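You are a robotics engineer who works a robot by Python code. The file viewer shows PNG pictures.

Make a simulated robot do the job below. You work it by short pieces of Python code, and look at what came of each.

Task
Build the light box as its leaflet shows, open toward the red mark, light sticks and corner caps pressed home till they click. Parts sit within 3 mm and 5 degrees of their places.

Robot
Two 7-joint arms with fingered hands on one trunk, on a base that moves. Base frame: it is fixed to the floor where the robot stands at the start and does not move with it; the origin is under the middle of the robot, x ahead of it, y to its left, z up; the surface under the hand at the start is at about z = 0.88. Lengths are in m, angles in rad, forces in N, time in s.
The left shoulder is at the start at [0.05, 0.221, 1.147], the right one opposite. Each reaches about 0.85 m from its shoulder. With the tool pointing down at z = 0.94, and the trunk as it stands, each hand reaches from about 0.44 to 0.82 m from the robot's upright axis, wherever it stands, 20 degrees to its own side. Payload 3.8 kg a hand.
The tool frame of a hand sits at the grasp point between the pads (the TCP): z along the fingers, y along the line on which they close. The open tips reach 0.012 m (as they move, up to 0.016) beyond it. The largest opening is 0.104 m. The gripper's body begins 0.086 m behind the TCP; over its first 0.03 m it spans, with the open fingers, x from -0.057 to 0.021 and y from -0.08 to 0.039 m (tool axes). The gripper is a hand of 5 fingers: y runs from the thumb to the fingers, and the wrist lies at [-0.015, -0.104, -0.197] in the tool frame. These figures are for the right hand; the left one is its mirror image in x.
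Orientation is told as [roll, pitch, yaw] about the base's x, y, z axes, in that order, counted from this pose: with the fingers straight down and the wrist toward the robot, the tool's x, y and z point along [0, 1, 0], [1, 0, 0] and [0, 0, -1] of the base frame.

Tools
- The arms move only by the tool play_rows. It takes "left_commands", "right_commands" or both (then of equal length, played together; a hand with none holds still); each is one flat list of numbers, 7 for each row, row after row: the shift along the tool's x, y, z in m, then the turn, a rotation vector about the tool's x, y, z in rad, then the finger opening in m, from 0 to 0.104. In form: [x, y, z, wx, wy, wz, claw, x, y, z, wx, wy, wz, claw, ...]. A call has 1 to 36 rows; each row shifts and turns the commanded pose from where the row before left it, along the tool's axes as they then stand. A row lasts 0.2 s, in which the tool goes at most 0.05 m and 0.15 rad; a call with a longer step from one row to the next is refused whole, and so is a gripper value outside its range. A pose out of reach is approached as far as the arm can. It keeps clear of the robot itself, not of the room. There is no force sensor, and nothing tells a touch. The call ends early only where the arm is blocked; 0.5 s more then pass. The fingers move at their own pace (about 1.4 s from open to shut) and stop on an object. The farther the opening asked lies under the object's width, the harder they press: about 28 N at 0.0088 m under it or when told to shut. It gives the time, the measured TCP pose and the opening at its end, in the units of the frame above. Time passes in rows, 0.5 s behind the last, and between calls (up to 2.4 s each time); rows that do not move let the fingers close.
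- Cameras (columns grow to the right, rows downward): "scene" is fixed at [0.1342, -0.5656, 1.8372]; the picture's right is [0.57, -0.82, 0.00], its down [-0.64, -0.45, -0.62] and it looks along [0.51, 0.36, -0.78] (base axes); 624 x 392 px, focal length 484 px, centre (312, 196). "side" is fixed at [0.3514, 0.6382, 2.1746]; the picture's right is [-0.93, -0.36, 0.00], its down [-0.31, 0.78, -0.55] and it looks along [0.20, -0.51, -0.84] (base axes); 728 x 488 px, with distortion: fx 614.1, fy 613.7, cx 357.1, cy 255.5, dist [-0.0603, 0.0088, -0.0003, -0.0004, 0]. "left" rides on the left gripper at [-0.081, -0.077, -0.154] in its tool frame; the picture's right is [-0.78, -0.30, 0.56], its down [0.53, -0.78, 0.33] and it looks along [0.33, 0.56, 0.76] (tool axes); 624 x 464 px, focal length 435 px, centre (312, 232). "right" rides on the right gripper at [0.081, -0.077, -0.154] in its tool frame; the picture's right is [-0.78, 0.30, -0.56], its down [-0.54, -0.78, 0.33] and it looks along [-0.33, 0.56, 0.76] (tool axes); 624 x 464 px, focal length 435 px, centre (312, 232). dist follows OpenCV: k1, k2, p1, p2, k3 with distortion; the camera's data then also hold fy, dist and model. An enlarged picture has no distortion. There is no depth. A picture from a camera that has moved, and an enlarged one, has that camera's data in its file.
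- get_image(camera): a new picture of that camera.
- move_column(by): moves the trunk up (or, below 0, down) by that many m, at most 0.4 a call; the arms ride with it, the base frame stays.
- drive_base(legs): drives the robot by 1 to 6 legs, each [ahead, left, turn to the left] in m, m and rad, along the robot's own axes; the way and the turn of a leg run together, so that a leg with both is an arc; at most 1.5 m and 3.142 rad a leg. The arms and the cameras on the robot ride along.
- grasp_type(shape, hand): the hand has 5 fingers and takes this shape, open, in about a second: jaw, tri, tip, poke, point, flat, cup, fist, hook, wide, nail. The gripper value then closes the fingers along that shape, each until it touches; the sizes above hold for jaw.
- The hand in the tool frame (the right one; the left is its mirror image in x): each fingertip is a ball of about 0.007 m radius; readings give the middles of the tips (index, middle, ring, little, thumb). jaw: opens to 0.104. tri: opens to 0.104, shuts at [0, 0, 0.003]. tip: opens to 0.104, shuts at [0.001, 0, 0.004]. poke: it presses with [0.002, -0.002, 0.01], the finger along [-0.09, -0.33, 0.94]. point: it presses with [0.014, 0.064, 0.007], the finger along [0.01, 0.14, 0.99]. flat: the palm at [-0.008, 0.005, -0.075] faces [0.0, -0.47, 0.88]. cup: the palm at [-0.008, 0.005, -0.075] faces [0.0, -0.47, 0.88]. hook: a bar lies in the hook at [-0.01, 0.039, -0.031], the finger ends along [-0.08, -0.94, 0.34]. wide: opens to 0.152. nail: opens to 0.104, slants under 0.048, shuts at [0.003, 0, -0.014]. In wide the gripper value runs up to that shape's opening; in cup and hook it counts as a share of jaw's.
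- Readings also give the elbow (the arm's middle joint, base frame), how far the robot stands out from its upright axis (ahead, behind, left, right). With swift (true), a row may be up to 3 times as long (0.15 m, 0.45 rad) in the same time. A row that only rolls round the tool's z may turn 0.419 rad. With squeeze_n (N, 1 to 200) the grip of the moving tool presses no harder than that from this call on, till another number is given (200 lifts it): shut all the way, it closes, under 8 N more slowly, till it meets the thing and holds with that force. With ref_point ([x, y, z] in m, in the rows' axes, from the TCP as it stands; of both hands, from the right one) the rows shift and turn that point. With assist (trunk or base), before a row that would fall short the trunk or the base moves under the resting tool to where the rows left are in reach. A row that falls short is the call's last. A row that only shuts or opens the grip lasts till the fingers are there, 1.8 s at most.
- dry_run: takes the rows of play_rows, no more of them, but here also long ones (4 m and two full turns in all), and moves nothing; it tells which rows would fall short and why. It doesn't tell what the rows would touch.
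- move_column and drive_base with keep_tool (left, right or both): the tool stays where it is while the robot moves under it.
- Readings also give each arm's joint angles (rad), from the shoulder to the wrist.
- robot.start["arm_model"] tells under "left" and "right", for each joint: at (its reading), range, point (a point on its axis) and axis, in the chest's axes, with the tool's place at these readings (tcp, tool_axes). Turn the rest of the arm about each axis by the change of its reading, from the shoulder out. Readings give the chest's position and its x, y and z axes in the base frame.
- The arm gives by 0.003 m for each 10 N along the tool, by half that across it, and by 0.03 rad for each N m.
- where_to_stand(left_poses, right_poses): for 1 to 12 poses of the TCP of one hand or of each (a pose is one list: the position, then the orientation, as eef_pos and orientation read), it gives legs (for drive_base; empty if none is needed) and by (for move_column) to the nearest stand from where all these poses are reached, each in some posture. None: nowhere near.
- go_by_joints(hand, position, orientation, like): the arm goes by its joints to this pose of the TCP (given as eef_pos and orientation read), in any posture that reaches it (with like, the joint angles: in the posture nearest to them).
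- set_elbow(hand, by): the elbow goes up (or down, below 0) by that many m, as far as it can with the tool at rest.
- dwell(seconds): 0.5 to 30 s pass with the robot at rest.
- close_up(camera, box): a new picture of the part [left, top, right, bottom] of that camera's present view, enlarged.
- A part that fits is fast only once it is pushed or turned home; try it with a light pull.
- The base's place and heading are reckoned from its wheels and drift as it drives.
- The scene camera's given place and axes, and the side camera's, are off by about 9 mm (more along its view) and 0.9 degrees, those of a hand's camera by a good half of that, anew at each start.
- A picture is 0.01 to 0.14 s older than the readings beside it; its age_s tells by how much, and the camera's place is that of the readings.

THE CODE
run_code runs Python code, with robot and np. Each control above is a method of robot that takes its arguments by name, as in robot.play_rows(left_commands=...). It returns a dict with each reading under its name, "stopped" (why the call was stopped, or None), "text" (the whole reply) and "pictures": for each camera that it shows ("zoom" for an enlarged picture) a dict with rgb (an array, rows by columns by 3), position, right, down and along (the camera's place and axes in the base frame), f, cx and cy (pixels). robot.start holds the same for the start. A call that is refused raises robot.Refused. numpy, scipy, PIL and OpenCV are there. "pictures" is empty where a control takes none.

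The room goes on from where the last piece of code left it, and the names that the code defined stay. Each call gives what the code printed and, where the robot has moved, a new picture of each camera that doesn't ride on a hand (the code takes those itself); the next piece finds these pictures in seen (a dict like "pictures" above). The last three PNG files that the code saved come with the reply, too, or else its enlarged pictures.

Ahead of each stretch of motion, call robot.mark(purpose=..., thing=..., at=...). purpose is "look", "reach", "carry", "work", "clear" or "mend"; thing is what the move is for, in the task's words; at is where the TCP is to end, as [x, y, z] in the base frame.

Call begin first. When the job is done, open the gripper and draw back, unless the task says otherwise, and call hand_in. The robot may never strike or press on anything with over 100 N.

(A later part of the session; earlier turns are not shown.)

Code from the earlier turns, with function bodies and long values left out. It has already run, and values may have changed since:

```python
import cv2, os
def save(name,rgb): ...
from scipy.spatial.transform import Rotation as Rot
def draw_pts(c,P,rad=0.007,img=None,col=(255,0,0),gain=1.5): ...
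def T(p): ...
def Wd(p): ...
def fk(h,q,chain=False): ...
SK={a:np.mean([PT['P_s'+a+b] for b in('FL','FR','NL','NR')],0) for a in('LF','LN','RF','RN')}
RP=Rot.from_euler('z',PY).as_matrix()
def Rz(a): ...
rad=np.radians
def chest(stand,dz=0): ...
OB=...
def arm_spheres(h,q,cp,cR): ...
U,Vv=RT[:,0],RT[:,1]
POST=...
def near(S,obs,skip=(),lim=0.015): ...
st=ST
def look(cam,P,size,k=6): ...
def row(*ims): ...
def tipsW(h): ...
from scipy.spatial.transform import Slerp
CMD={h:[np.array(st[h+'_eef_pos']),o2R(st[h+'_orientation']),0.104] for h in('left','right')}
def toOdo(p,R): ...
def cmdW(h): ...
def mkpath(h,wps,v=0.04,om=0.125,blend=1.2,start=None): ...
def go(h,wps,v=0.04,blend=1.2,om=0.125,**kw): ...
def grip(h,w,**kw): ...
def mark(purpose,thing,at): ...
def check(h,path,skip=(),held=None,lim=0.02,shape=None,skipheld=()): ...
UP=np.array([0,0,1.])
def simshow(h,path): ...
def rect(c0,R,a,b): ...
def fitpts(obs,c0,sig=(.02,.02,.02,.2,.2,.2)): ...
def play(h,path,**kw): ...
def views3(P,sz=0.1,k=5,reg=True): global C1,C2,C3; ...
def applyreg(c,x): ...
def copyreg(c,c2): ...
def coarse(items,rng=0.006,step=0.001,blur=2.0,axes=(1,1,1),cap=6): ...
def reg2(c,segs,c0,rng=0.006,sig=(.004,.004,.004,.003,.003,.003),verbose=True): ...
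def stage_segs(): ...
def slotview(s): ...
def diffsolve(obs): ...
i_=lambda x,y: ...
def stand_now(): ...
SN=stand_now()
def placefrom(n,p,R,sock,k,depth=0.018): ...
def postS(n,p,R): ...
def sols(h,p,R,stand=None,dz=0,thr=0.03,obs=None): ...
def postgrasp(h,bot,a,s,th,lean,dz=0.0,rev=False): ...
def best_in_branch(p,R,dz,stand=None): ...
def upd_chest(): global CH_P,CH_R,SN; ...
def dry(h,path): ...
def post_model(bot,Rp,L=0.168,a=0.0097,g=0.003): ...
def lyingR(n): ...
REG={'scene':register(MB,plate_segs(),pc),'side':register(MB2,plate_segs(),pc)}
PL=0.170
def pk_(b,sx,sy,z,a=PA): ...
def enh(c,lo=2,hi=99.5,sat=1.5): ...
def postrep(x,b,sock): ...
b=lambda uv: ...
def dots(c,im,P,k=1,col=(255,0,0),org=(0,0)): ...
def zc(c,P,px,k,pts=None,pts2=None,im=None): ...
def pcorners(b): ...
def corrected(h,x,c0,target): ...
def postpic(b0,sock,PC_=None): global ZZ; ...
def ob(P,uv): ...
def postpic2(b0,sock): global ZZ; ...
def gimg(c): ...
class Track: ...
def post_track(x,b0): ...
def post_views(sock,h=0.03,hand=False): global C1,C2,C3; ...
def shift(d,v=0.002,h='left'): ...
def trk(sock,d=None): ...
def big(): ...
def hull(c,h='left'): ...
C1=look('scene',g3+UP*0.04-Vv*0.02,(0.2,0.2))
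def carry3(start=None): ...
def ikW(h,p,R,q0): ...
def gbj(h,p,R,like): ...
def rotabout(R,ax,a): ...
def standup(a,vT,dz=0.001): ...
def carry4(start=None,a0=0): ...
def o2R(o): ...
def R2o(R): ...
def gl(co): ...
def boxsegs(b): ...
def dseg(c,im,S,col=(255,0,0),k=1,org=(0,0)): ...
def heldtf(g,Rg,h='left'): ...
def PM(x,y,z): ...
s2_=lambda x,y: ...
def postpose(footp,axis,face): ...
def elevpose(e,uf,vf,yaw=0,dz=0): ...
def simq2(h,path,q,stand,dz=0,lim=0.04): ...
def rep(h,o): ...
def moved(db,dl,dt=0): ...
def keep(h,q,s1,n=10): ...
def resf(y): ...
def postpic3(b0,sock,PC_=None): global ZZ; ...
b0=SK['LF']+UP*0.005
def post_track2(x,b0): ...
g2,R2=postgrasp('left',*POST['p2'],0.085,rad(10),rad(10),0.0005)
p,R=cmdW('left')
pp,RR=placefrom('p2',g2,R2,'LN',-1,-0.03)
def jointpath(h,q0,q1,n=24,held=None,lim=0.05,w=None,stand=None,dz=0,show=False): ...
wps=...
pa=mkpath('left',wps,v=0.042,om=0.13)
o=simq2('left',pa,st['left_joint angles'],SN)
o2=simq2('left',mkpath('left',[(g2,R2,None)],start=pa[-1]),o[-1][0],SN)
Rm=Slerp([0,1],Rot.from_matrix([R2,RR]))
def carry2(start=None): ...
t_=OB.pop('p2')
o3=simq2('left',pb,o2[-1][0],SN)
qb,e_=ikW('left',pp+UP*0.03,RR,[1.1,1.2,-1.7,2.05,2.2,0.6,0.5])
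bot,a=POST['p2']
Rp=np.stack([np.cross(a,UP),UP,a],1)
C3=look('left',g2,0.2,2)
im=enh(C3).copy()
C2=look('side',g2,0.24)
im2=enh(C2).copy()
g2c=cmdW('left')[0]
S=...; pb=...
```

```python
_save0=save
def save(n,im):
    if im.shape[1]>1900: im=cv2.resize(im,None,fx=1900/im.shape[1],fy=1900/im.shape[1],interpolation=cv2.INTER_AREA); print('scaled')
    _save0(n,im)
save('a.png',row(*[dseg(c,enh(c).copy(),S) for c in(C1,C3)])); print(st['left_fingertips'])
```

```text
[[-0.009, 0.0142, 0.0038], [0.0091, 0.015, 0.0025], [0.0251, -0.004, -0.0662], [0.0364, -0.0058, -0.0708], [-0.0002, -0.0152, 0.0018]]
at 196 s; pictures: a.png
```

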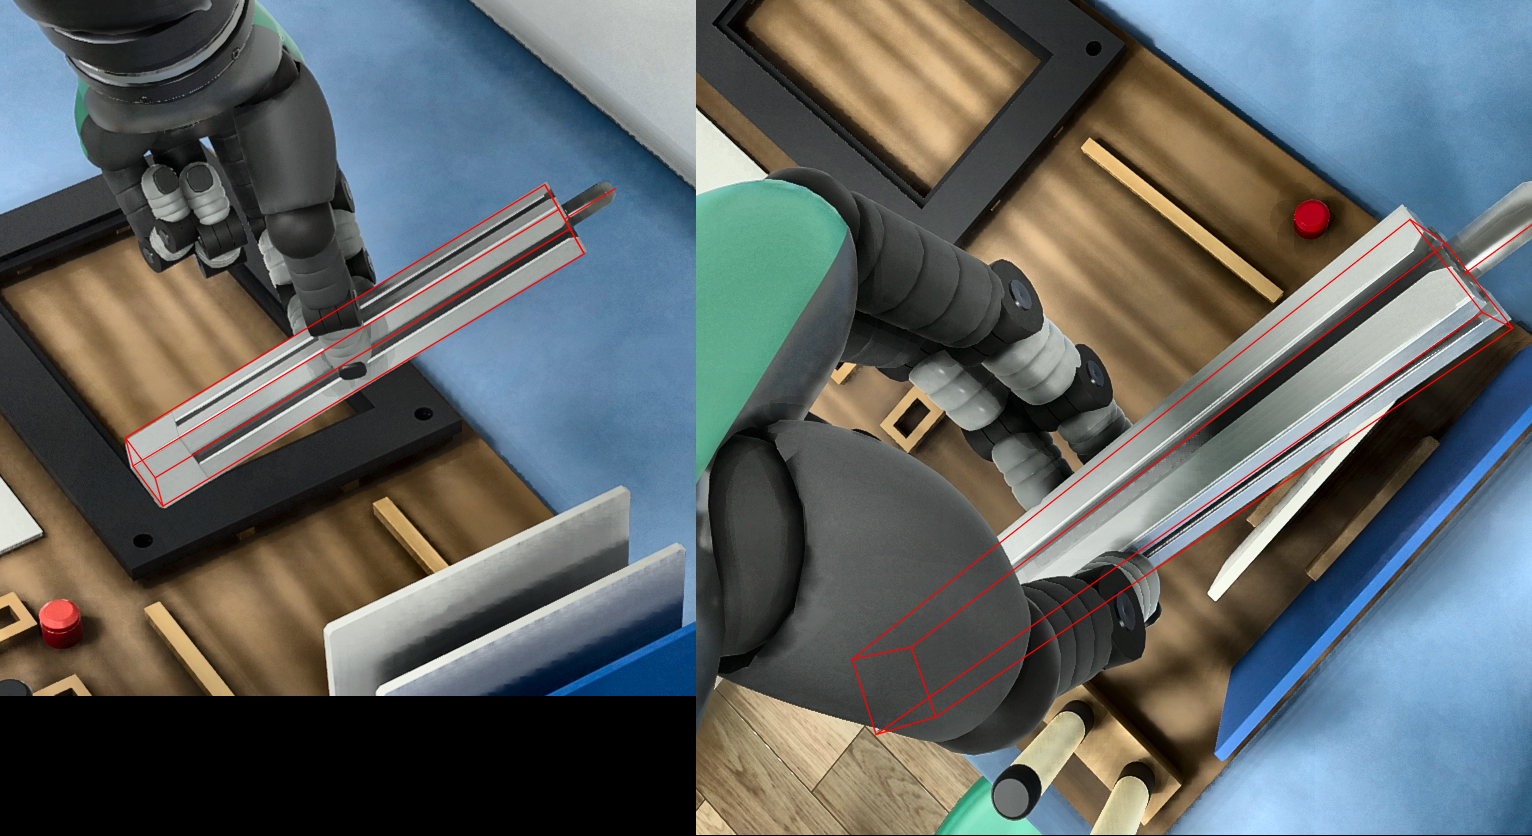

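```python
pp,RR=placefrom('p2',g2c,R2,'LN',-1,-0.03); M=Rz(rad(6)); c_=SK['LN']; pp=c_+M@(pp-c_); RR=M@RR
qb,e_=ikW('left',pp+UP*0.025,RR,[1.14,1.22,-1.7,2.1,2.31,0.56,0.42]); print(qb.round(2),e_)
jointpath('left',st['left_joint angles'],qb,held=postS('p2',g2c,R2),show=True)
pd_=mkpath('left',[(pp-UP*0.048,RR,None)],start=(pp+UP*0.025,RR,0.009)); check('left',pd_,lim=0.04); rep('left',simq2('left',pd_,qb,SN))
gbj('left',pp+UP*0.025,RR,qb)
post_views('LN',0.055); b0=SK['LN']+UP*0.055
i1=zc(C1,b0+UP*0.085,(110,200),2.4,pcorners(b0),rect(SK['LN'],RP,.0101,.0101)); z1=C1['_z']; i2=zc(C2,b0+UP*0.085,(90,200),2.4,pcorners(b0),rect(SK['LN'],RP,.0101,.0101)); ZZ=[(C1,z1,0),(C2,C2['_z'],i1.shape[1])]; save('a.png',row(i1,i2))
```

```text
[ 1.12  1.19 -1.72  2.12  2.39  0.72  0.34] 8.142967297739377e-17
24 rows; near: {'held-blue': (39.8, 4), 'held-plate': (46.8, 23)}
arm {'s4': 46.4}
[[0.69, 0.19, 1.18], [0.68, 0.06, 1.13], [0.64, -0.04, 1.11], [0.6, -0.11, 1.11], [0.58, -0.15, 1.11], [0.59, -0.14, 1.09]]
5 rows; near: {'plate': (22.6, 4)}
err 0.0 {} end [ 1.    1.08 -1.75  1.94  2.17  0.77  0.52] marg [1.84 1.37 0.81 0.39 0.47 1.24 2.48] maxstep 0.1 elbow [0.4  0.33 1.17]
Traceback (most recent call last):
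  File "code136", line 5, in <module>
    gbj('left',pp+UP*0.025,RR,qb)
    ~~~^^^^^^^^^^^^^^^^^^^^^^^^^^
  File "code88", line 2, in gbj
    po,Ro=toOdo(p,R); r=upd(robot.go_by_joints(hand=h,position=[float(a) for a in po],orientation=[float(a) for a in R2o(Ro)],like=[float(a) for a in like])); CMD[h]=[po,Ro,CMD[h][2]]
                            ~~~~~~~~~~~~~~~~~~^^^^^^^^^^^^^^^^^^^^^^^^^^^^^^^^^^^^^^^^^^^^^^^^^^^^^^^^^^^^^^^^^^^^^^^^^^^^^^^^^^^^^^^^^^^^^^^^^^^^^^^^^^^^^^
Refused: it found no way there; nothing moved
at 196 s; pictures: scene, side
```

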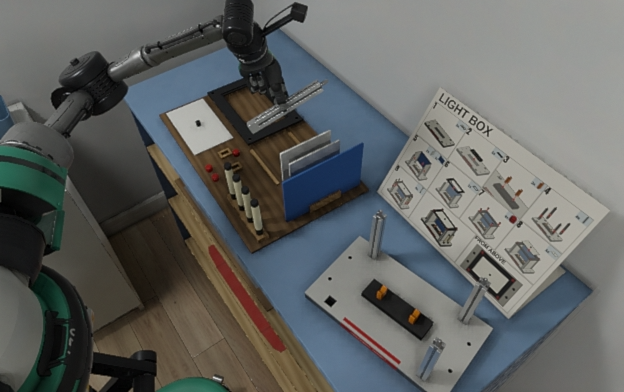

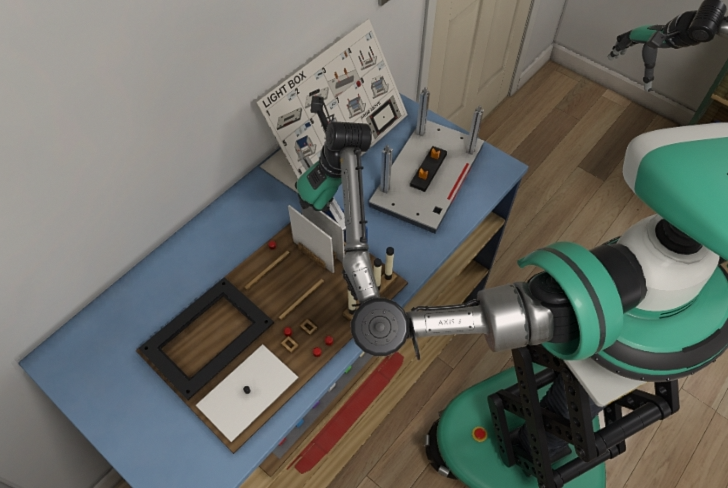

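```python
p,R=cmdW('left'); Rm=Slerp([0,1],Rot.from_matrix([R,RR]))
pa=mkpath('left',[(Wd([0.63,-0.05,1.16]),Rm(0.7).as_matrix(),None),(pp+UP*0.08,RR,None),(pp+UP*0.025,RR,None)],v=0.04,om=0.12); dry('left',pa)
# follow the joint interpolation with rows: which posture does the min-norm solver end in?
P=jointpath('left',st['left_joint angles'],qb,n=24,held=postS('p2',g2c,R2))
for i,a_ in enumerate(simq2('left',P,st['left_joint angles'],SN)): print(i,a_[0].round(2),round(a_[1],4),a_[2],a_[3].round(3))
print(R2o(toOdo(pp,RR)[1]))
```

```text
16 rows: ['every row is in reach']
24 rows; near: {'held-blue': (39.8, 4), 'held-plate': (46.8, 23)}
arm {'s4': 46.4}
0 [ 1.19  1.28 -0.73  1.72  1.16 -1.9   1.91] 0.0 {} [0.381 0.368 1.251]
1 [ 1.16  1.26 -0.73  1.74  1.2  -1.8   1.83] 0.0 {} [0.383 0.365 1.246]
2 [ 1.12  1.25 -0.73  1.75  1.24 -1.7   1.76] 0.0 {} [0.385 0.363 1.24 ]
3 [ 1.08  1.23 -0.73  1.77  1.28 -1.6   1.69] 0.0 {} [0.386 0.361 1.234]
4 [ 1.04  1.22 -0.72  1.79  1.33 -1.5   1.62] 0.0 {} [0.387 0.358 1.227]
5 [ 1.    1.2  -0.72  1.81  1.37 -1.4   1.55] 0.0 {} [0.388 0.356 1.22 ]
6 [ 0.95  1.19 -0.71  1.82  1.41 -1.31  1.48] 0.0 {} [0.388 0.354 1.213]
7 [ 0.91  1.17 -0.71  1.84  1.45 -1.21  1.42] 0.0 {} [0.387 0.352 1.205]
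8 [ 0.86  1.16 -0.7   1.86  1.48 -1.12  1.35] 0.0 {} [0.387 0.35  1.198]
9 [ 0.82  1.14 -0.69  1.88  1.52 -1.02  1.29] 0.0 {} [0.385 0.349 1.19 ]
10 [ 0.77  1.12 -0.68  1.9   1.55 -0.93  1.24] 0.0 {} [0.383 0.347 1.181]
11 [ 0.72  1.11 -0.67  1.91  1.58 -0.83  1.18] 0.0 {} [0.381 0.345 1.173]
12 [ 0.67  1.09 -0.66  1.93  1.6  -0.74  1.13] 0.0 {} [0.377 0.344 1.165]
13 [ 0.62  1.08 -0.65  1.95  1.61 -0.65  1.09] 0.0 {} [0.374 0.343 1.156]
14 [ 0.57  1.06 -0.65  1.97  1.61 -0.55  1.07] 0.0 {} [0.369 0.343 1.149]
15 [ 0.53  1.05 -0.64  1.98  1.58 -0.46  1.06] 0.0 {} [0.365 0.342 1.142]
16 [ 0.49  1.04 -0.65  2.    1.53 -0.36  1.08] 0.0 {} [0.36  0.343 1.136]
17 [ 0.45  1.03 -0.65  2.02  1.4  -0.27  1.19] 0.0 {} [0.355 0.343 1.131]
18 [ 0.36  1.   -0.6   2.04  1.15 -0.23  1.37] 0.0 {} [0.344 0.341 1.116]
19 [ 0.23  0.9  -0.48  2.05  0.92 -0.25  1.49] 0.0001 {} [0.324 0.333 1.089]
20 [ 0.11  0.79 -0.37  2.07  0.75 -0.29  1.54] 0.0001 {} [0.298 0.32  1.061]
21 [ 0.01  0.67 -0.29  2.09  0.61 -0.33  1.55] 0.0001 {} [0.271 0.304 1.038]
22 [-0.07  0.56 -0.22  2.11  0.47 -0.37  1.55] 0.0 {} [0.242 0.288 1.02 ]
23 [-0.14  0.45 -0.17  2.12  0.34 -0.4   1.54] 0.0 {} [0.214 0.27  1.006]
[-1.3963  0.     -0.1511]
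at 196 s; pictures: scene, side
```

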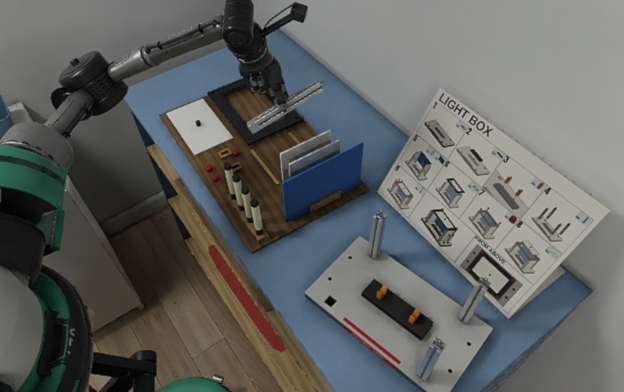

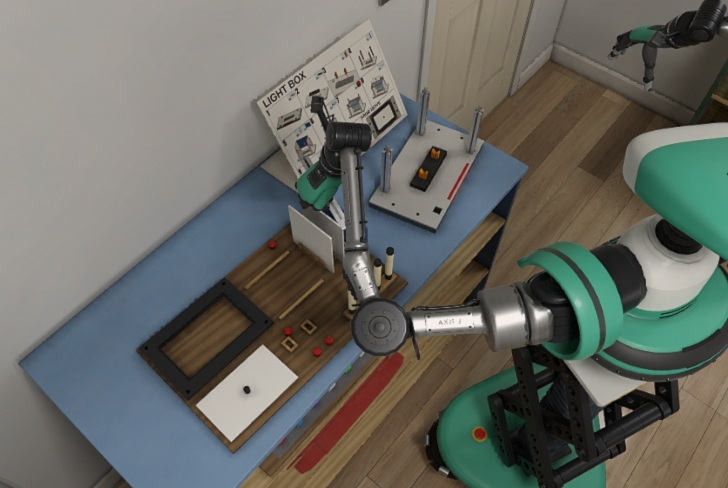

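```python
W=[(P[i][0],P[i][1],None) for i in(4,8,12,16,20,23)]+[(pp,RR,None,0.02)]
pa=mkpath('left',W,v=0.04,om=0.125); check('left',pa,held=postS('p2',g2c,R2),lim=0.05)
o=simq2('left',pa+mkpath('left',[(pp-UP*0.048,RR,None)],start=pa[-1]),st['left_joint angles'],SN,lim=0.06); rep('left',o); dry('left',pa)
```

```text
22 rows; near: {'held-blue': (40.1, 5), 'held-plate': (25.5, 21), 'held-table': (48.6, 21)}
err 0.0 {'s4': (49.3, 25)} end [-0.15  0.47 -0.25  1.94  0.25 -0.19  1.61] marg [1.   0.87 1.84 0.4  1.27 0.13 1.11] maxstep 0.44 elbow [0.21 0.27 1.01]
22 rows: ['every row is in reach']
at 196 s; pictures: scene, side
```

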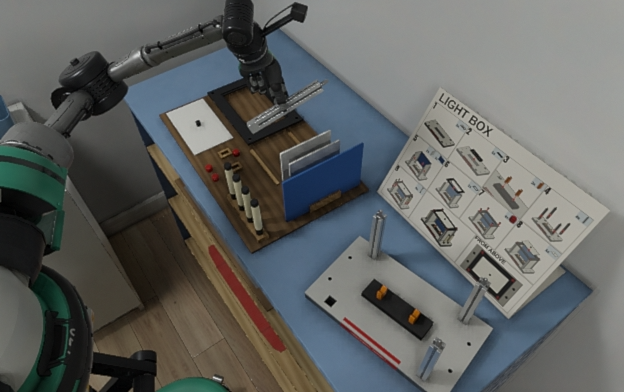

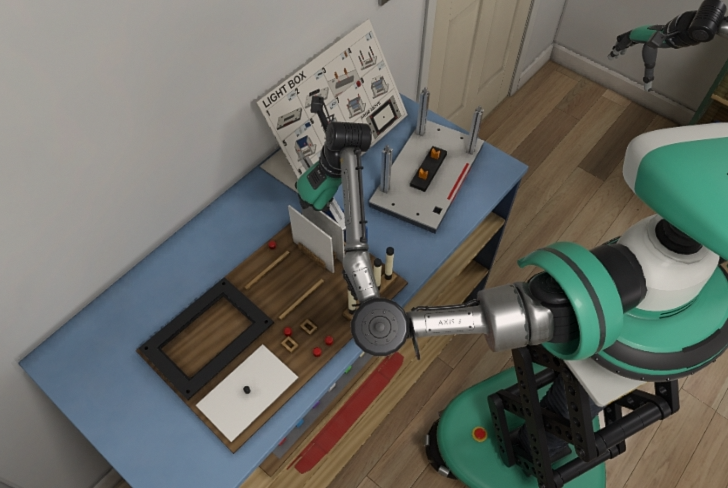

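```python
ok=False
qb,e_=ikW('left',pp+UP*0.06,RR,[1.05,1.2,-1.6,2.15,2.4,0.65,0.3]); print(qb.round(2))
try:
    gbj('left',pp+UP*0.06,RR,qb); ok=True
except robot.Refused as ex: print(ex)
if ok: pa=mkpath('left',[(pp,RR,None,0.025)],blend=0.9); simshow('left',pa)
play('left',pa)
post_views('LN',0.03); b0=SK['LN']+UP*0.03
def postpic4(b0,sock,PC_=None):
    global ZZ
    PC_=pcorners(b0) if PC_ is None else PC_; sk=rect(SK[sock],RP,.0101,.0101); L=[]; ZZ=[]
    for c,P_,px,k in((C1,b0*0.5+SK[sock]*0.5+UP*0.005,(55,85),4.5),(C1,b0+UP*(PL+0.005),(50,70),4.5),(C2,b0*0.5+SK[sock]*0.5+UP*0.005,(42,70),5.4),(C2,b0+UP*(PL+0.005),(42,56),5.4)):
        im=zc(c,P_,px,k,PC_,sk); ZZ.append((c,c['_z'],sum(i.shape[1] for i in L))); L.append(im)
    save('a.png',row(*L))
postpic4(b0,'LN')
```

```text
[ 1.09  1.24 -1.6   2.2   2.54  0.69  0.2 ]
it found no way there; nothing moved
t 200.6 cmdT [ 0.6012 -0.1124  1.0237] meas-cmd [ 0.2 -2.3  3.1] [ 0.05 -0.22 -0.01] w 0.0181 q [-0.14  0.49 -0.21  2.08  0.26 -0.34  1.63] elbowT [0.21 0.28 1.01]
at 201 s; pictures: scene, side, a.png
```

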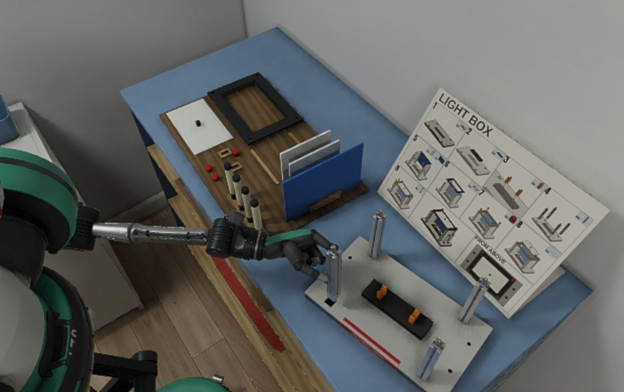

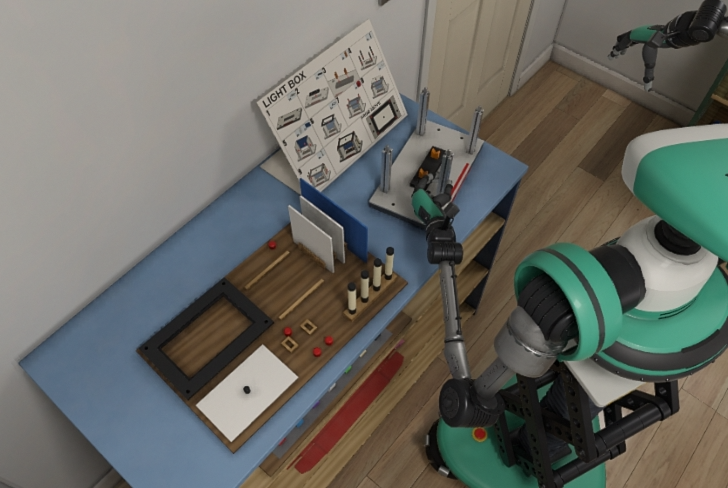

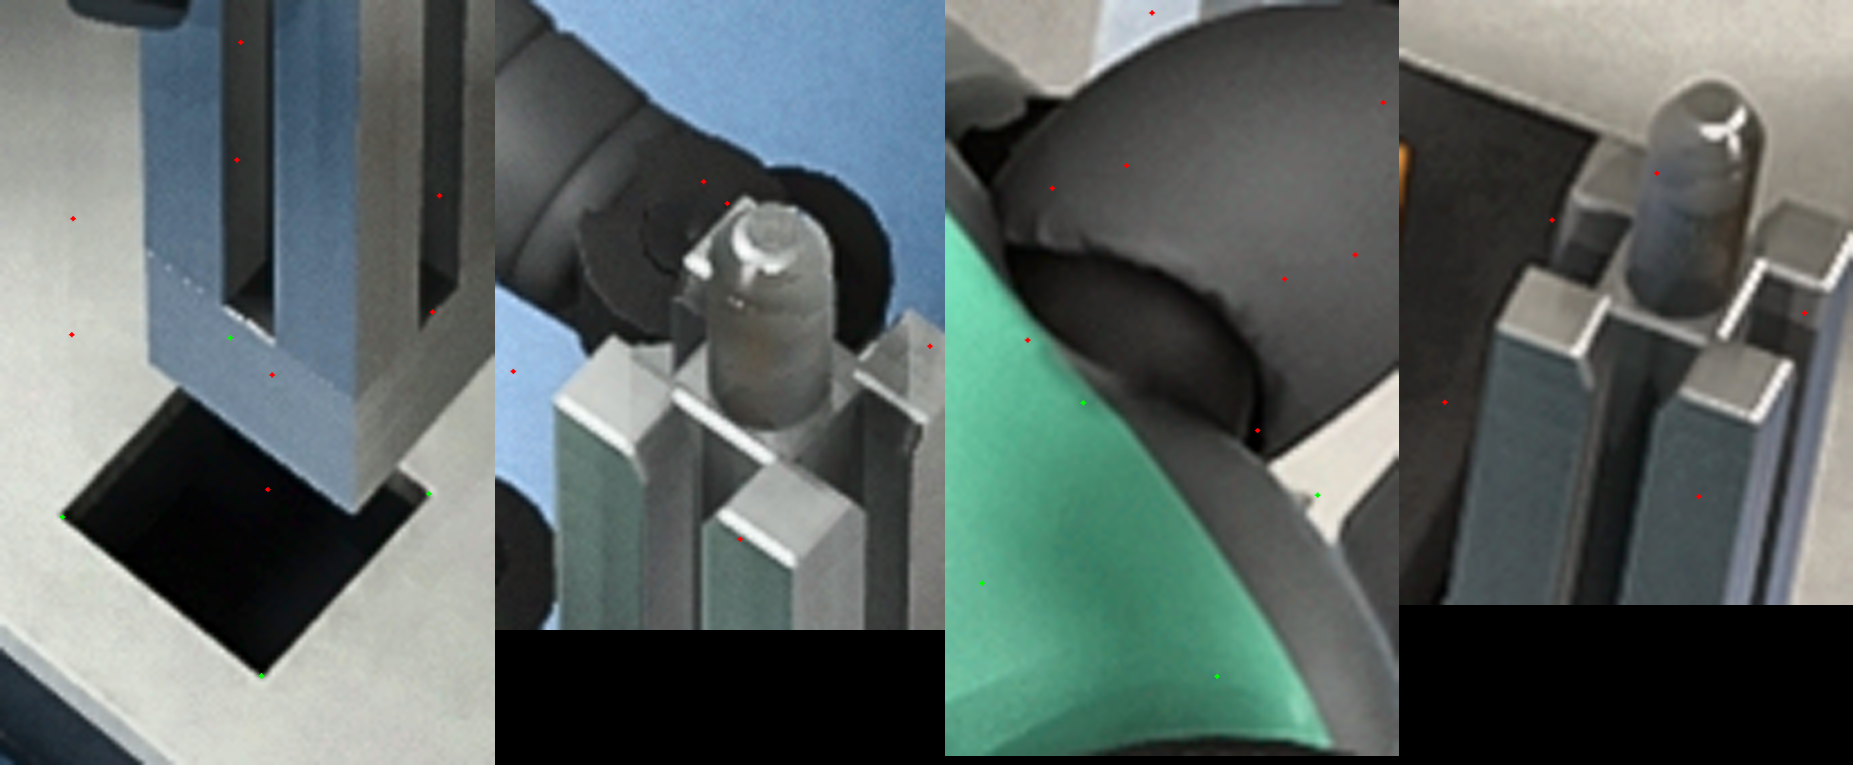

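```python
obs=[ob(pk_(b0,-1,1,.0015),(149,362)),ob(pk_(b0,-1,-1,.0015),(353,513)),ob(pk_(b0,-1,1,.02),(147,252)),ob(pk_(b0,-1,-1,.02),(356,400)),
ob(pk_(b0,-1,1,PL),(553,397)),ob(pk_(b0,-1,-1,PL),(795,568)),ob(pk_(b0,1,1,PL),(748,198)),ob(pk_(b0,1,1,PL),(1497,326)),ob(pk_(b0,-1,1,PL),(1757,422)),ob(pk_(b0,1,-1,PL),(1603,134))]
x=fitpts(obs,b0); tf=postrep(x,b0,'LN')
p,R=corrected('left',x,b0,SK['LN']+UP*0.005)
pa=mkpath('left',[(p+UP*0.008,R,None,0.01),(p,R,None,0.005)],blend=0.8,om=0.03)
check('left',pa,lim=0.03); simshow('left',pa); play('left',pa)
b0=SK['LN']+UP*0.005; post_views('LN',0.005); postpic4(b0,'LN')
```

```text
res [ 0.4  0.1 -0.2  0.   0.4 -0.6 -0.6  0.3  1.1  0.6 -0.9 -1.2 -0.8  1.1  0.3 -0.3 -0.4 -1.  -0.5  0.7] sd [0.23 0.22 0.26 0.09 0.09 0.54]
foot [ 0.66 -7.27 34.23] tilt/yaw (plate axes, deg) [-0.78 -0.68  1.22] top [ -1.39  -4.99 204.2 ]
6 rows; near: {}
sim: err 0.0 arm near {} end q [-0.15  0.53 -0.24  2.01  0.3  -0.25  1.63] margins [1.   0.89 2.33 0.44 2.56 1.69 1.37] elbow end [0.22  0.291 1.016]
t 202.0 cmdT [ 0.6001 -0.1063  0.9947] meas-cmd [ 0.3 -1.8  2.1] [0.02 0.1  0.05] w 0.0179 q [-0.15  0.53 -0.23  2.01  0.31 -0.26  1.62] elbowT [0.21 0.29 1.02]
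at 202 s; pictures: scene, side, a.png
```

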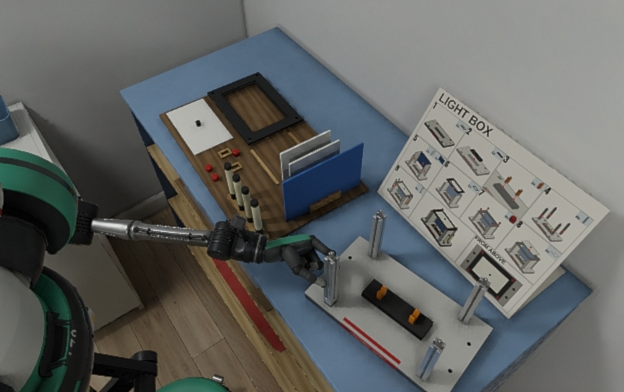

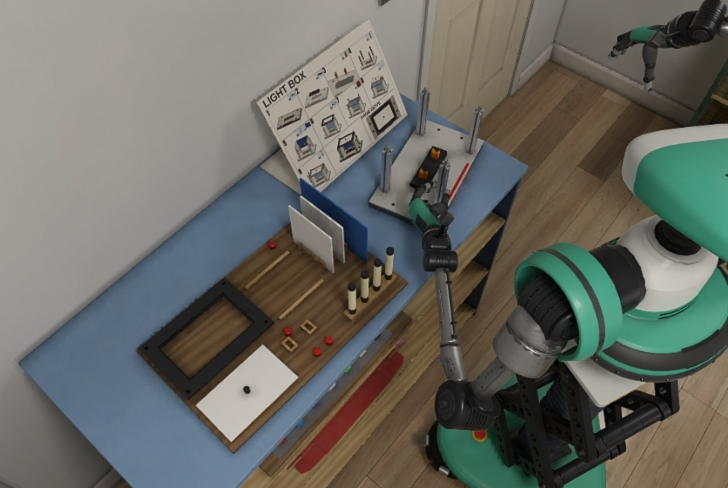

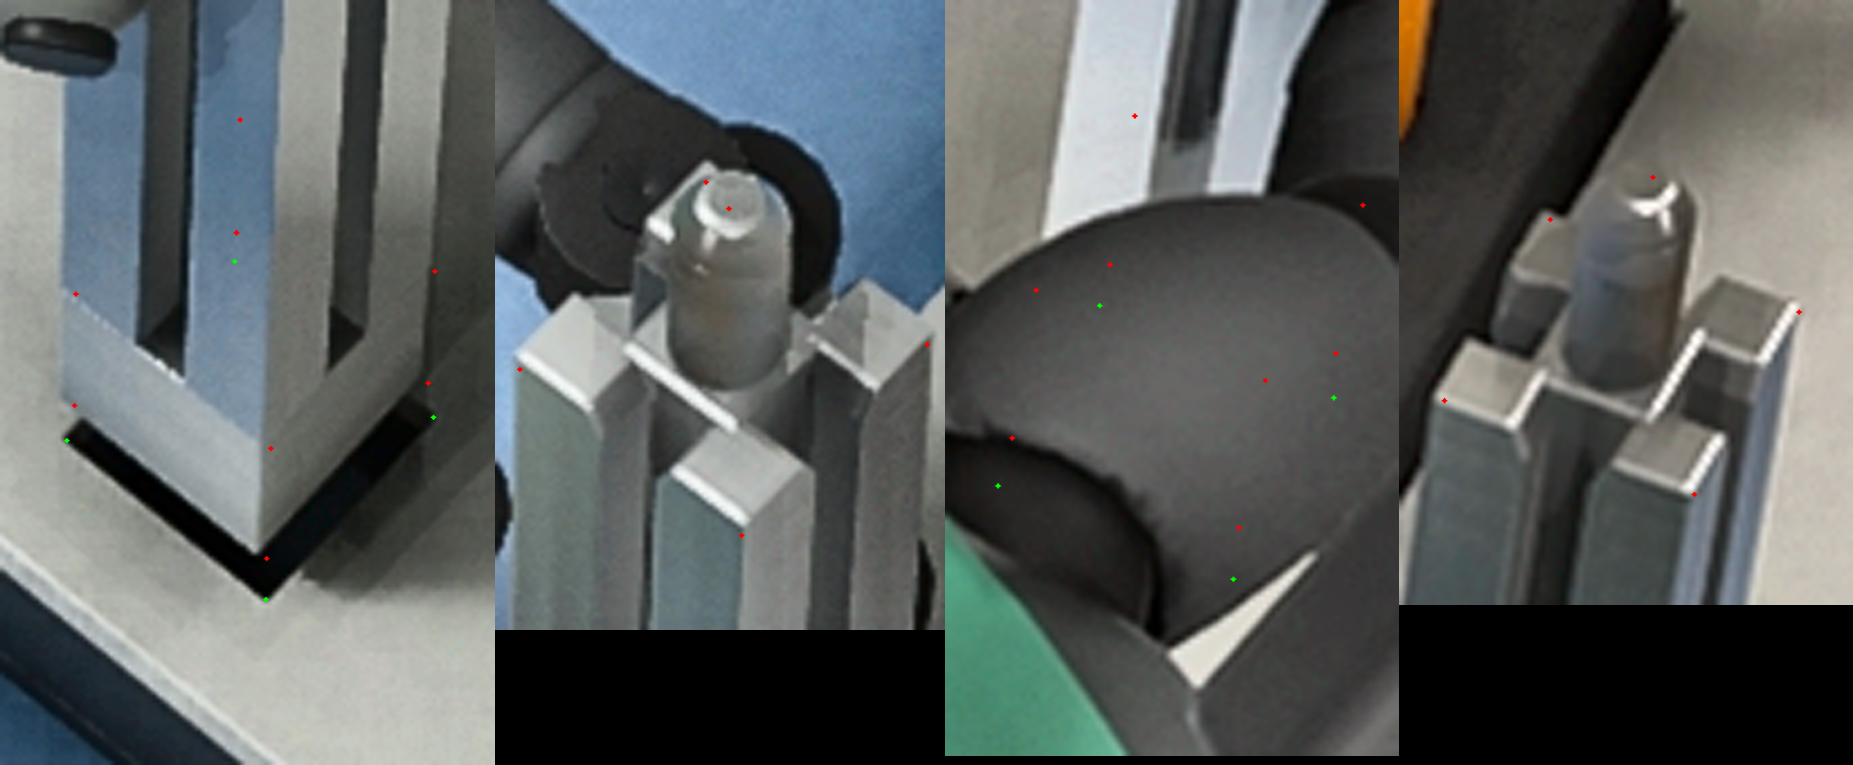

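```python
obs=[ob(pk_(b0,-1,1,.0015),(62,398)),ob(pk_(b0,-1,-1,.0015),(257,553)),ob(pk_(b0,-1,1,.02),(63,288)),ob(pk_(b0,-1,-1,.02),(262,443)),ob(pk_(b0,1,-1,.0015),(419,376)),
ob(pk_(b0,-1,1,PL),(514,353)),ob(pk_(b0,-1,-1,PL),(743,526)),ob(pk_(b0,1,1,PL),(706,162)),ob(pk_(b0,1,1,PL),(1436,396)),ob(pk_(b0,-1,1,PL),(1690,494)),ob(pk_(b0,1,-1,PL),(1545,211)),ob(pk_(b0,-1,-1,PL),(1797,304))]
x=fitpts(obs,b0); tf=postrep(x,b0,'LN'); e=tf(b0)-SK['LN']
TR=Track(x,b0,[(C1,pk_(b0,-1,0,.025),16),(C1,pk_(b0,0,-1,.025),14),(C1,pk_(b0,-0.67,-0.67,PL),18),(C1,pk_(b0,-0.67,0.67,PL),14),(C2,pk_(b0,0,0,PL+0.003),28)])
d=np.array([-e[0],-e[1],0.0012-e[2]]); shift(d,0.002); x,tf,e=trk('LN',d)
for i in range(3):
    if np.abs((e@RP)[:2]).max()>0.0009 or e[2]<-0.0018: break
    d=np.array([-e[0]*0.6,-e[1]*0.6,-0.002]); shift(d,0.001); x,tf,e=trk('LN',d)
postpic4(SK['LN']+UP*e[2],'LN',tf(pcorners(b0)))
```

```text
res [ 0.3  0.  -0.3 -0.4  0.6  0.1 -0.3  0.  -0.3  0.1  0.8  0.3 -0.8 -1.2 -0.5  1.3  0.5 -0.2 -0.2 -1.2 -0.1  0.5 -0.6  0.3] sd [0.2  0.19 0.25 0.08 0.08 0.47]
foot [-0.65  0.53  5.91] tilt/yaw (plate axes, deg) [ 0.03  0.33 -0.03] top [  0.32   0.46 175.91]
t 203.1 cmdT [ 0.6009 -0.1066  0.99  ] meas-cmd [-0.4 -1.5  2.5] [0.03 0.1  0.03] w 0.0179 q [-0.15  0.53 -0.24  2.    0.31 -0.25  1.62] elbowT [0.21 0.29 1.01]
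match [0.98, 0.96, 0.98, 0.97, 0.89] res [-0.   0.   0.  -0.  -0.1 -0.2  0.2  0.1  0.1  0.1]
foot [-0.67  0.37  0.42] tilt/yaw (plate axes, deg) [ 0.04  0.36 -0.03] top [  0.38   0.25 170.42]
t 204.0 cmdT [ 0.6014 -0.1067  0.988 ] meas-cmd [-0.6 -1.4  3.2] [-0.01  0.03  0.09] w 0.0185 q [-0.15  0.53 -0.24  2.    0.31 -0.24  1.62] elbowT [0.21 0.29 1.01]
match [0.96, 0.87, 0.96, 0.74, 0.89] res [-0.1 -0.4  0.1  0.4  0.5  0.1 -0.5 -0.1  0.   0. ]
foot [-3.13  0.83 -0.48] tilt/yaw (plate axes, deg) [0.62 2.31 1.12] top [  3.75  -0.95 169.38]
at 204 s; pictures: scene, side, a.png
```

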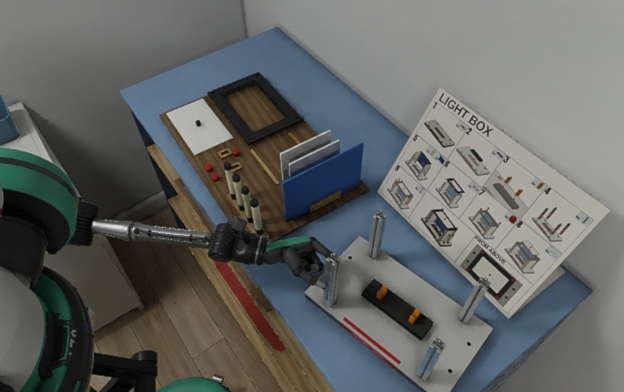

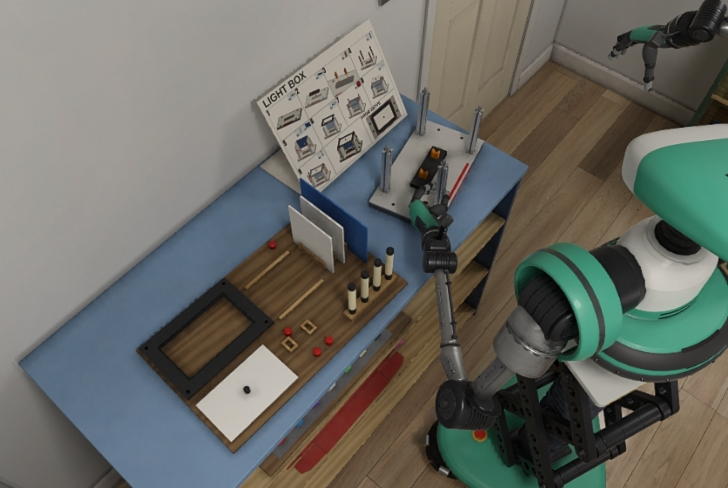

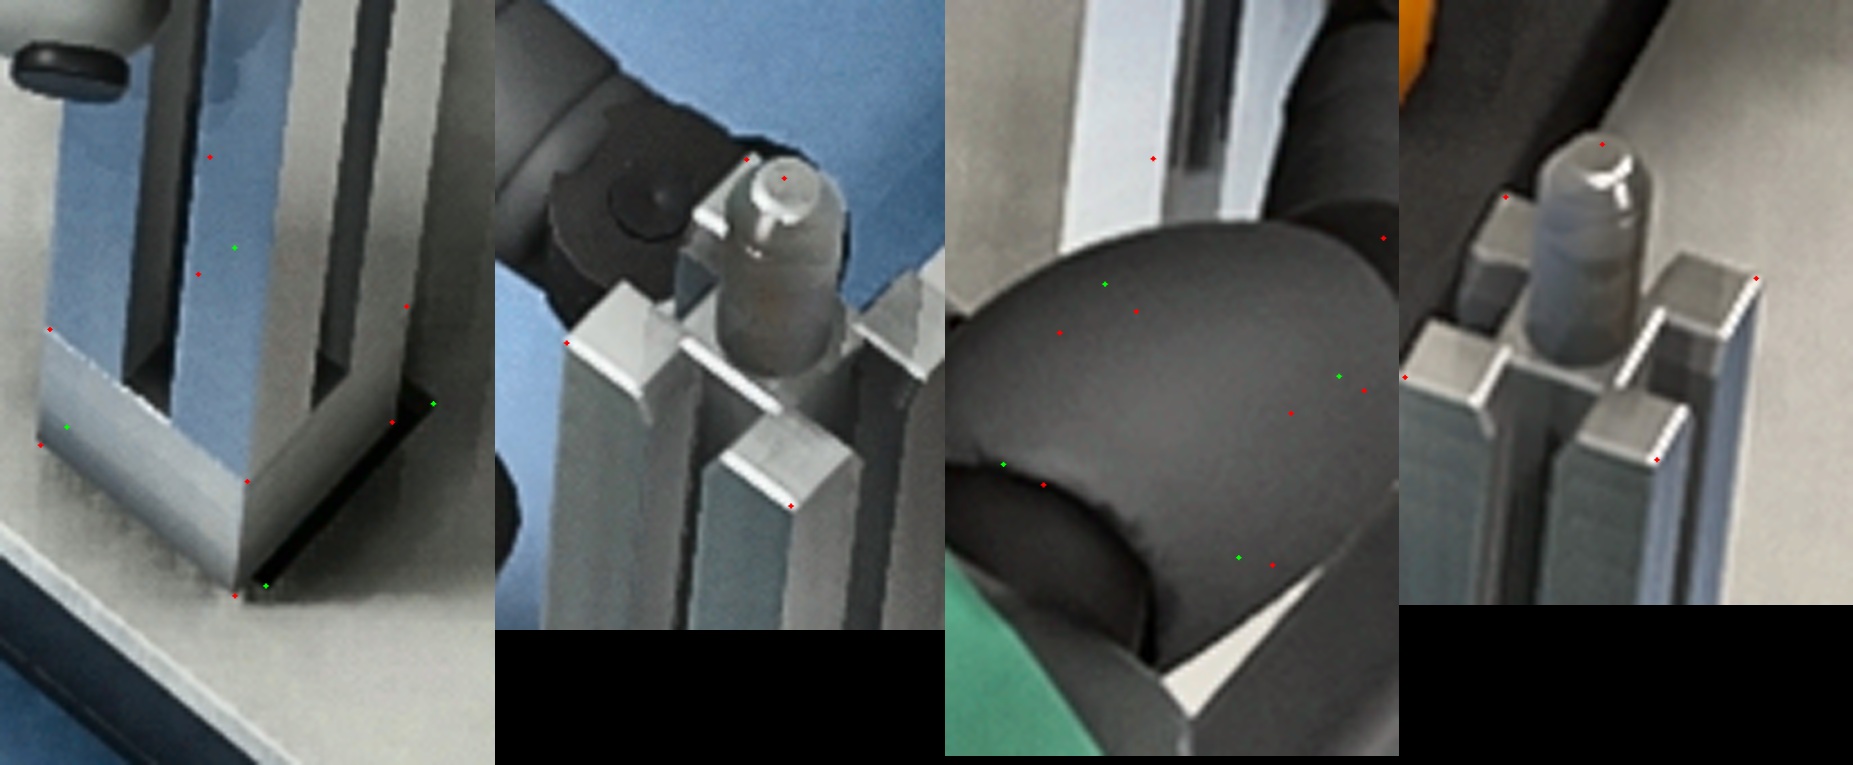

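```python
p,R=cmdW('left')
play('left',[(p,R,0.0125),(p+UP*0.0008,R,0.0125),(p+UP*0.0018,R,0.0125),(p+UP*0.0026,R,0.0125)],squeeze_n=200)
x,tf,e=trk('LN',UP*0.001); print(st['left_fingertips'])
postpic4(SK['LN']+UP*e[2],'LN',tf(pcorners(b0)))
```

```text
t 205.1 cmdT [ 0.6014 -0.1067  0.9906] meas-cmd [-0.5 -1.7  2.5] [0.07 0.13 0.08] w 0.0177 q [-0.15  0.53 -0.24  2.    0.31 -0.25  1.62] elbowT [0.21 0.29 1.01]
match [0.96, 0.9, 0.95, 0.75, 0.92] res [-0.1 -0.2  0.1  0.2  0.4  0.2 -0.5 -0.1 -0.1 -0.1]
foot [-2.73  0.96  0.01] tilt/yaw (plate axes, deg) [0.65 1.91 0.91] top [  2.95  -0.91 169.9 ]
[[-0.0092, 0.0153, 0.0035], [0.0091, 0.0153, 0.0032], [0.0251, -0.004, -0.0662], [0.0364, -0.0058, -0.0708], [0.0002, -0.0148, 0.0024]]
at 205 s; pictures: scene, side, a.png
```

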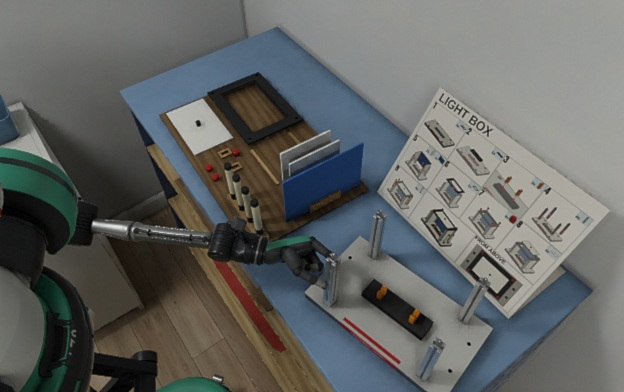

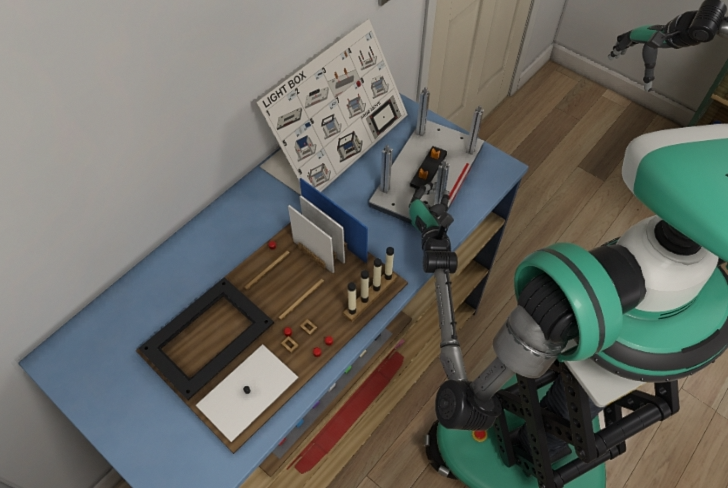

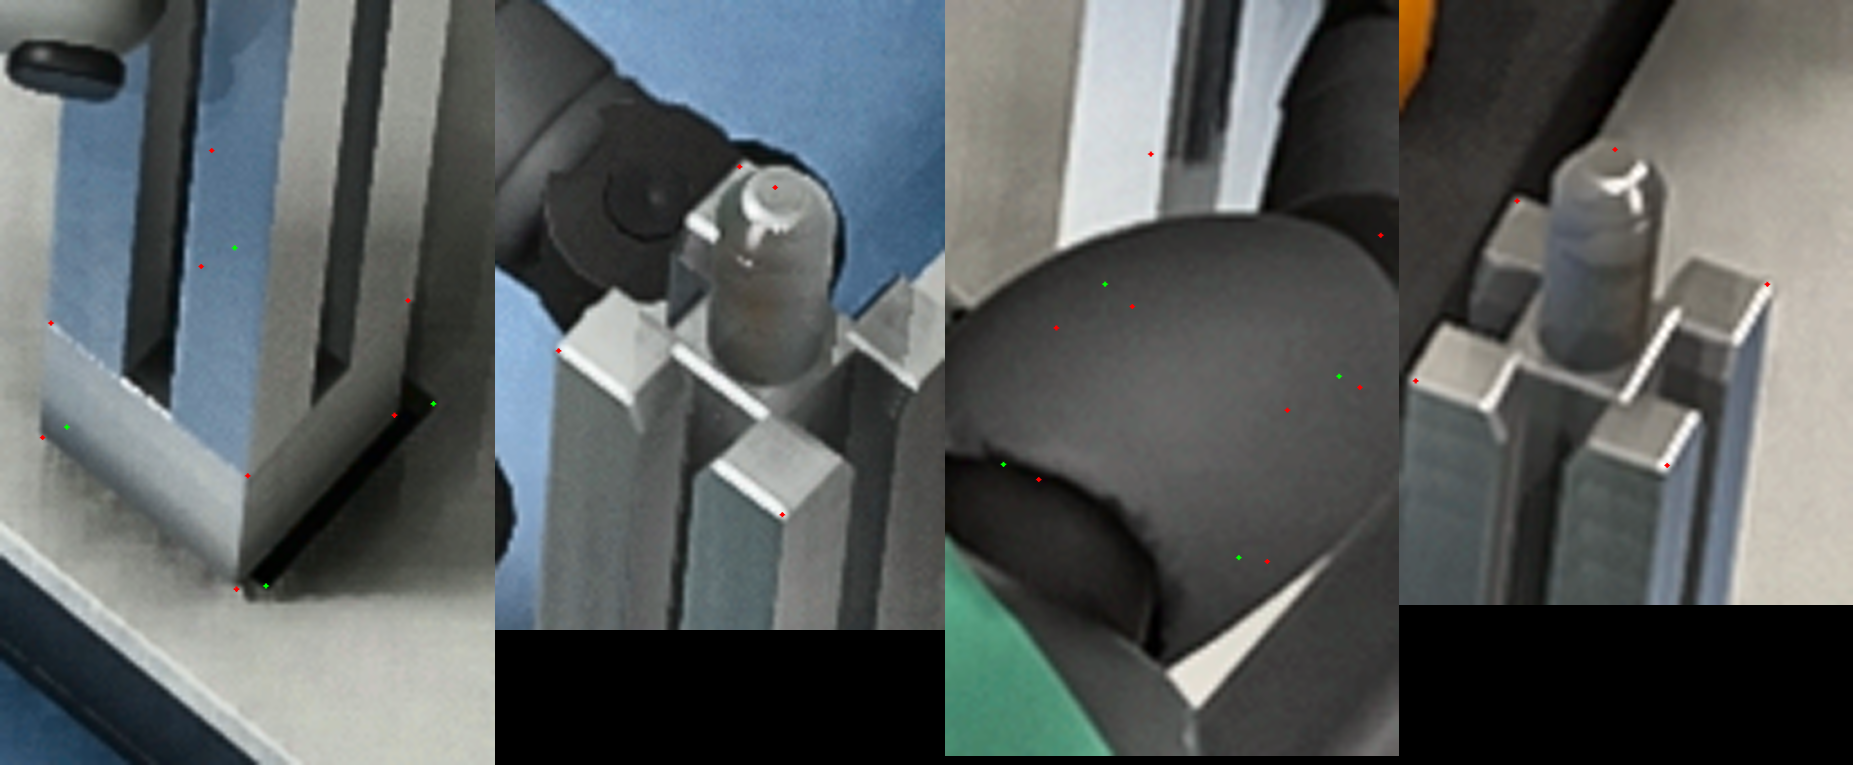

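```python
x_=x.copy(); x_[5]*=0.5
p,R=corrected('left',x_,b0,SK['LN']+UP*0.0018); p0_,_=cmdW('left')
play('left',mkpath('left',[(p0_+UP*0.001,None,None,0.001),(p,R,None,0.002)],blend=0.7,om=0.012))
TR.x=np.r_[0,0,-0.0035,0,0,0]; x,tf,e=trk('LN'); postpic4(SK['LN']+UP*e[2],'LN',tf(pcorners(b0)))
```

```text
t 206.4 cmdT [ 0.6014 -0.1068  0.9924] meas-cmd [-1.6  0.1  2.3] [-0.12 -0.06  0.08] w 0.0178 q [-0.15  0.54 -0.24  1.99  0.3  -0.2   1.61] elbowT [0.21 0.29 1.02]
match [0.93, 0.97, 0.94, 0.81, 0.76] res [ 0.1  0.2 -0.2 -0.2  0.   0.2  0.  -0.2  0.   0. ]
foot [ 1.8  -0.8   2.15] tilt/yaw (plate axes, deg) [-0.6  -0.96 -0.74] top [ -1.05   1.01 172.12]
at 206 s; pictures: scene, side, a.png
```

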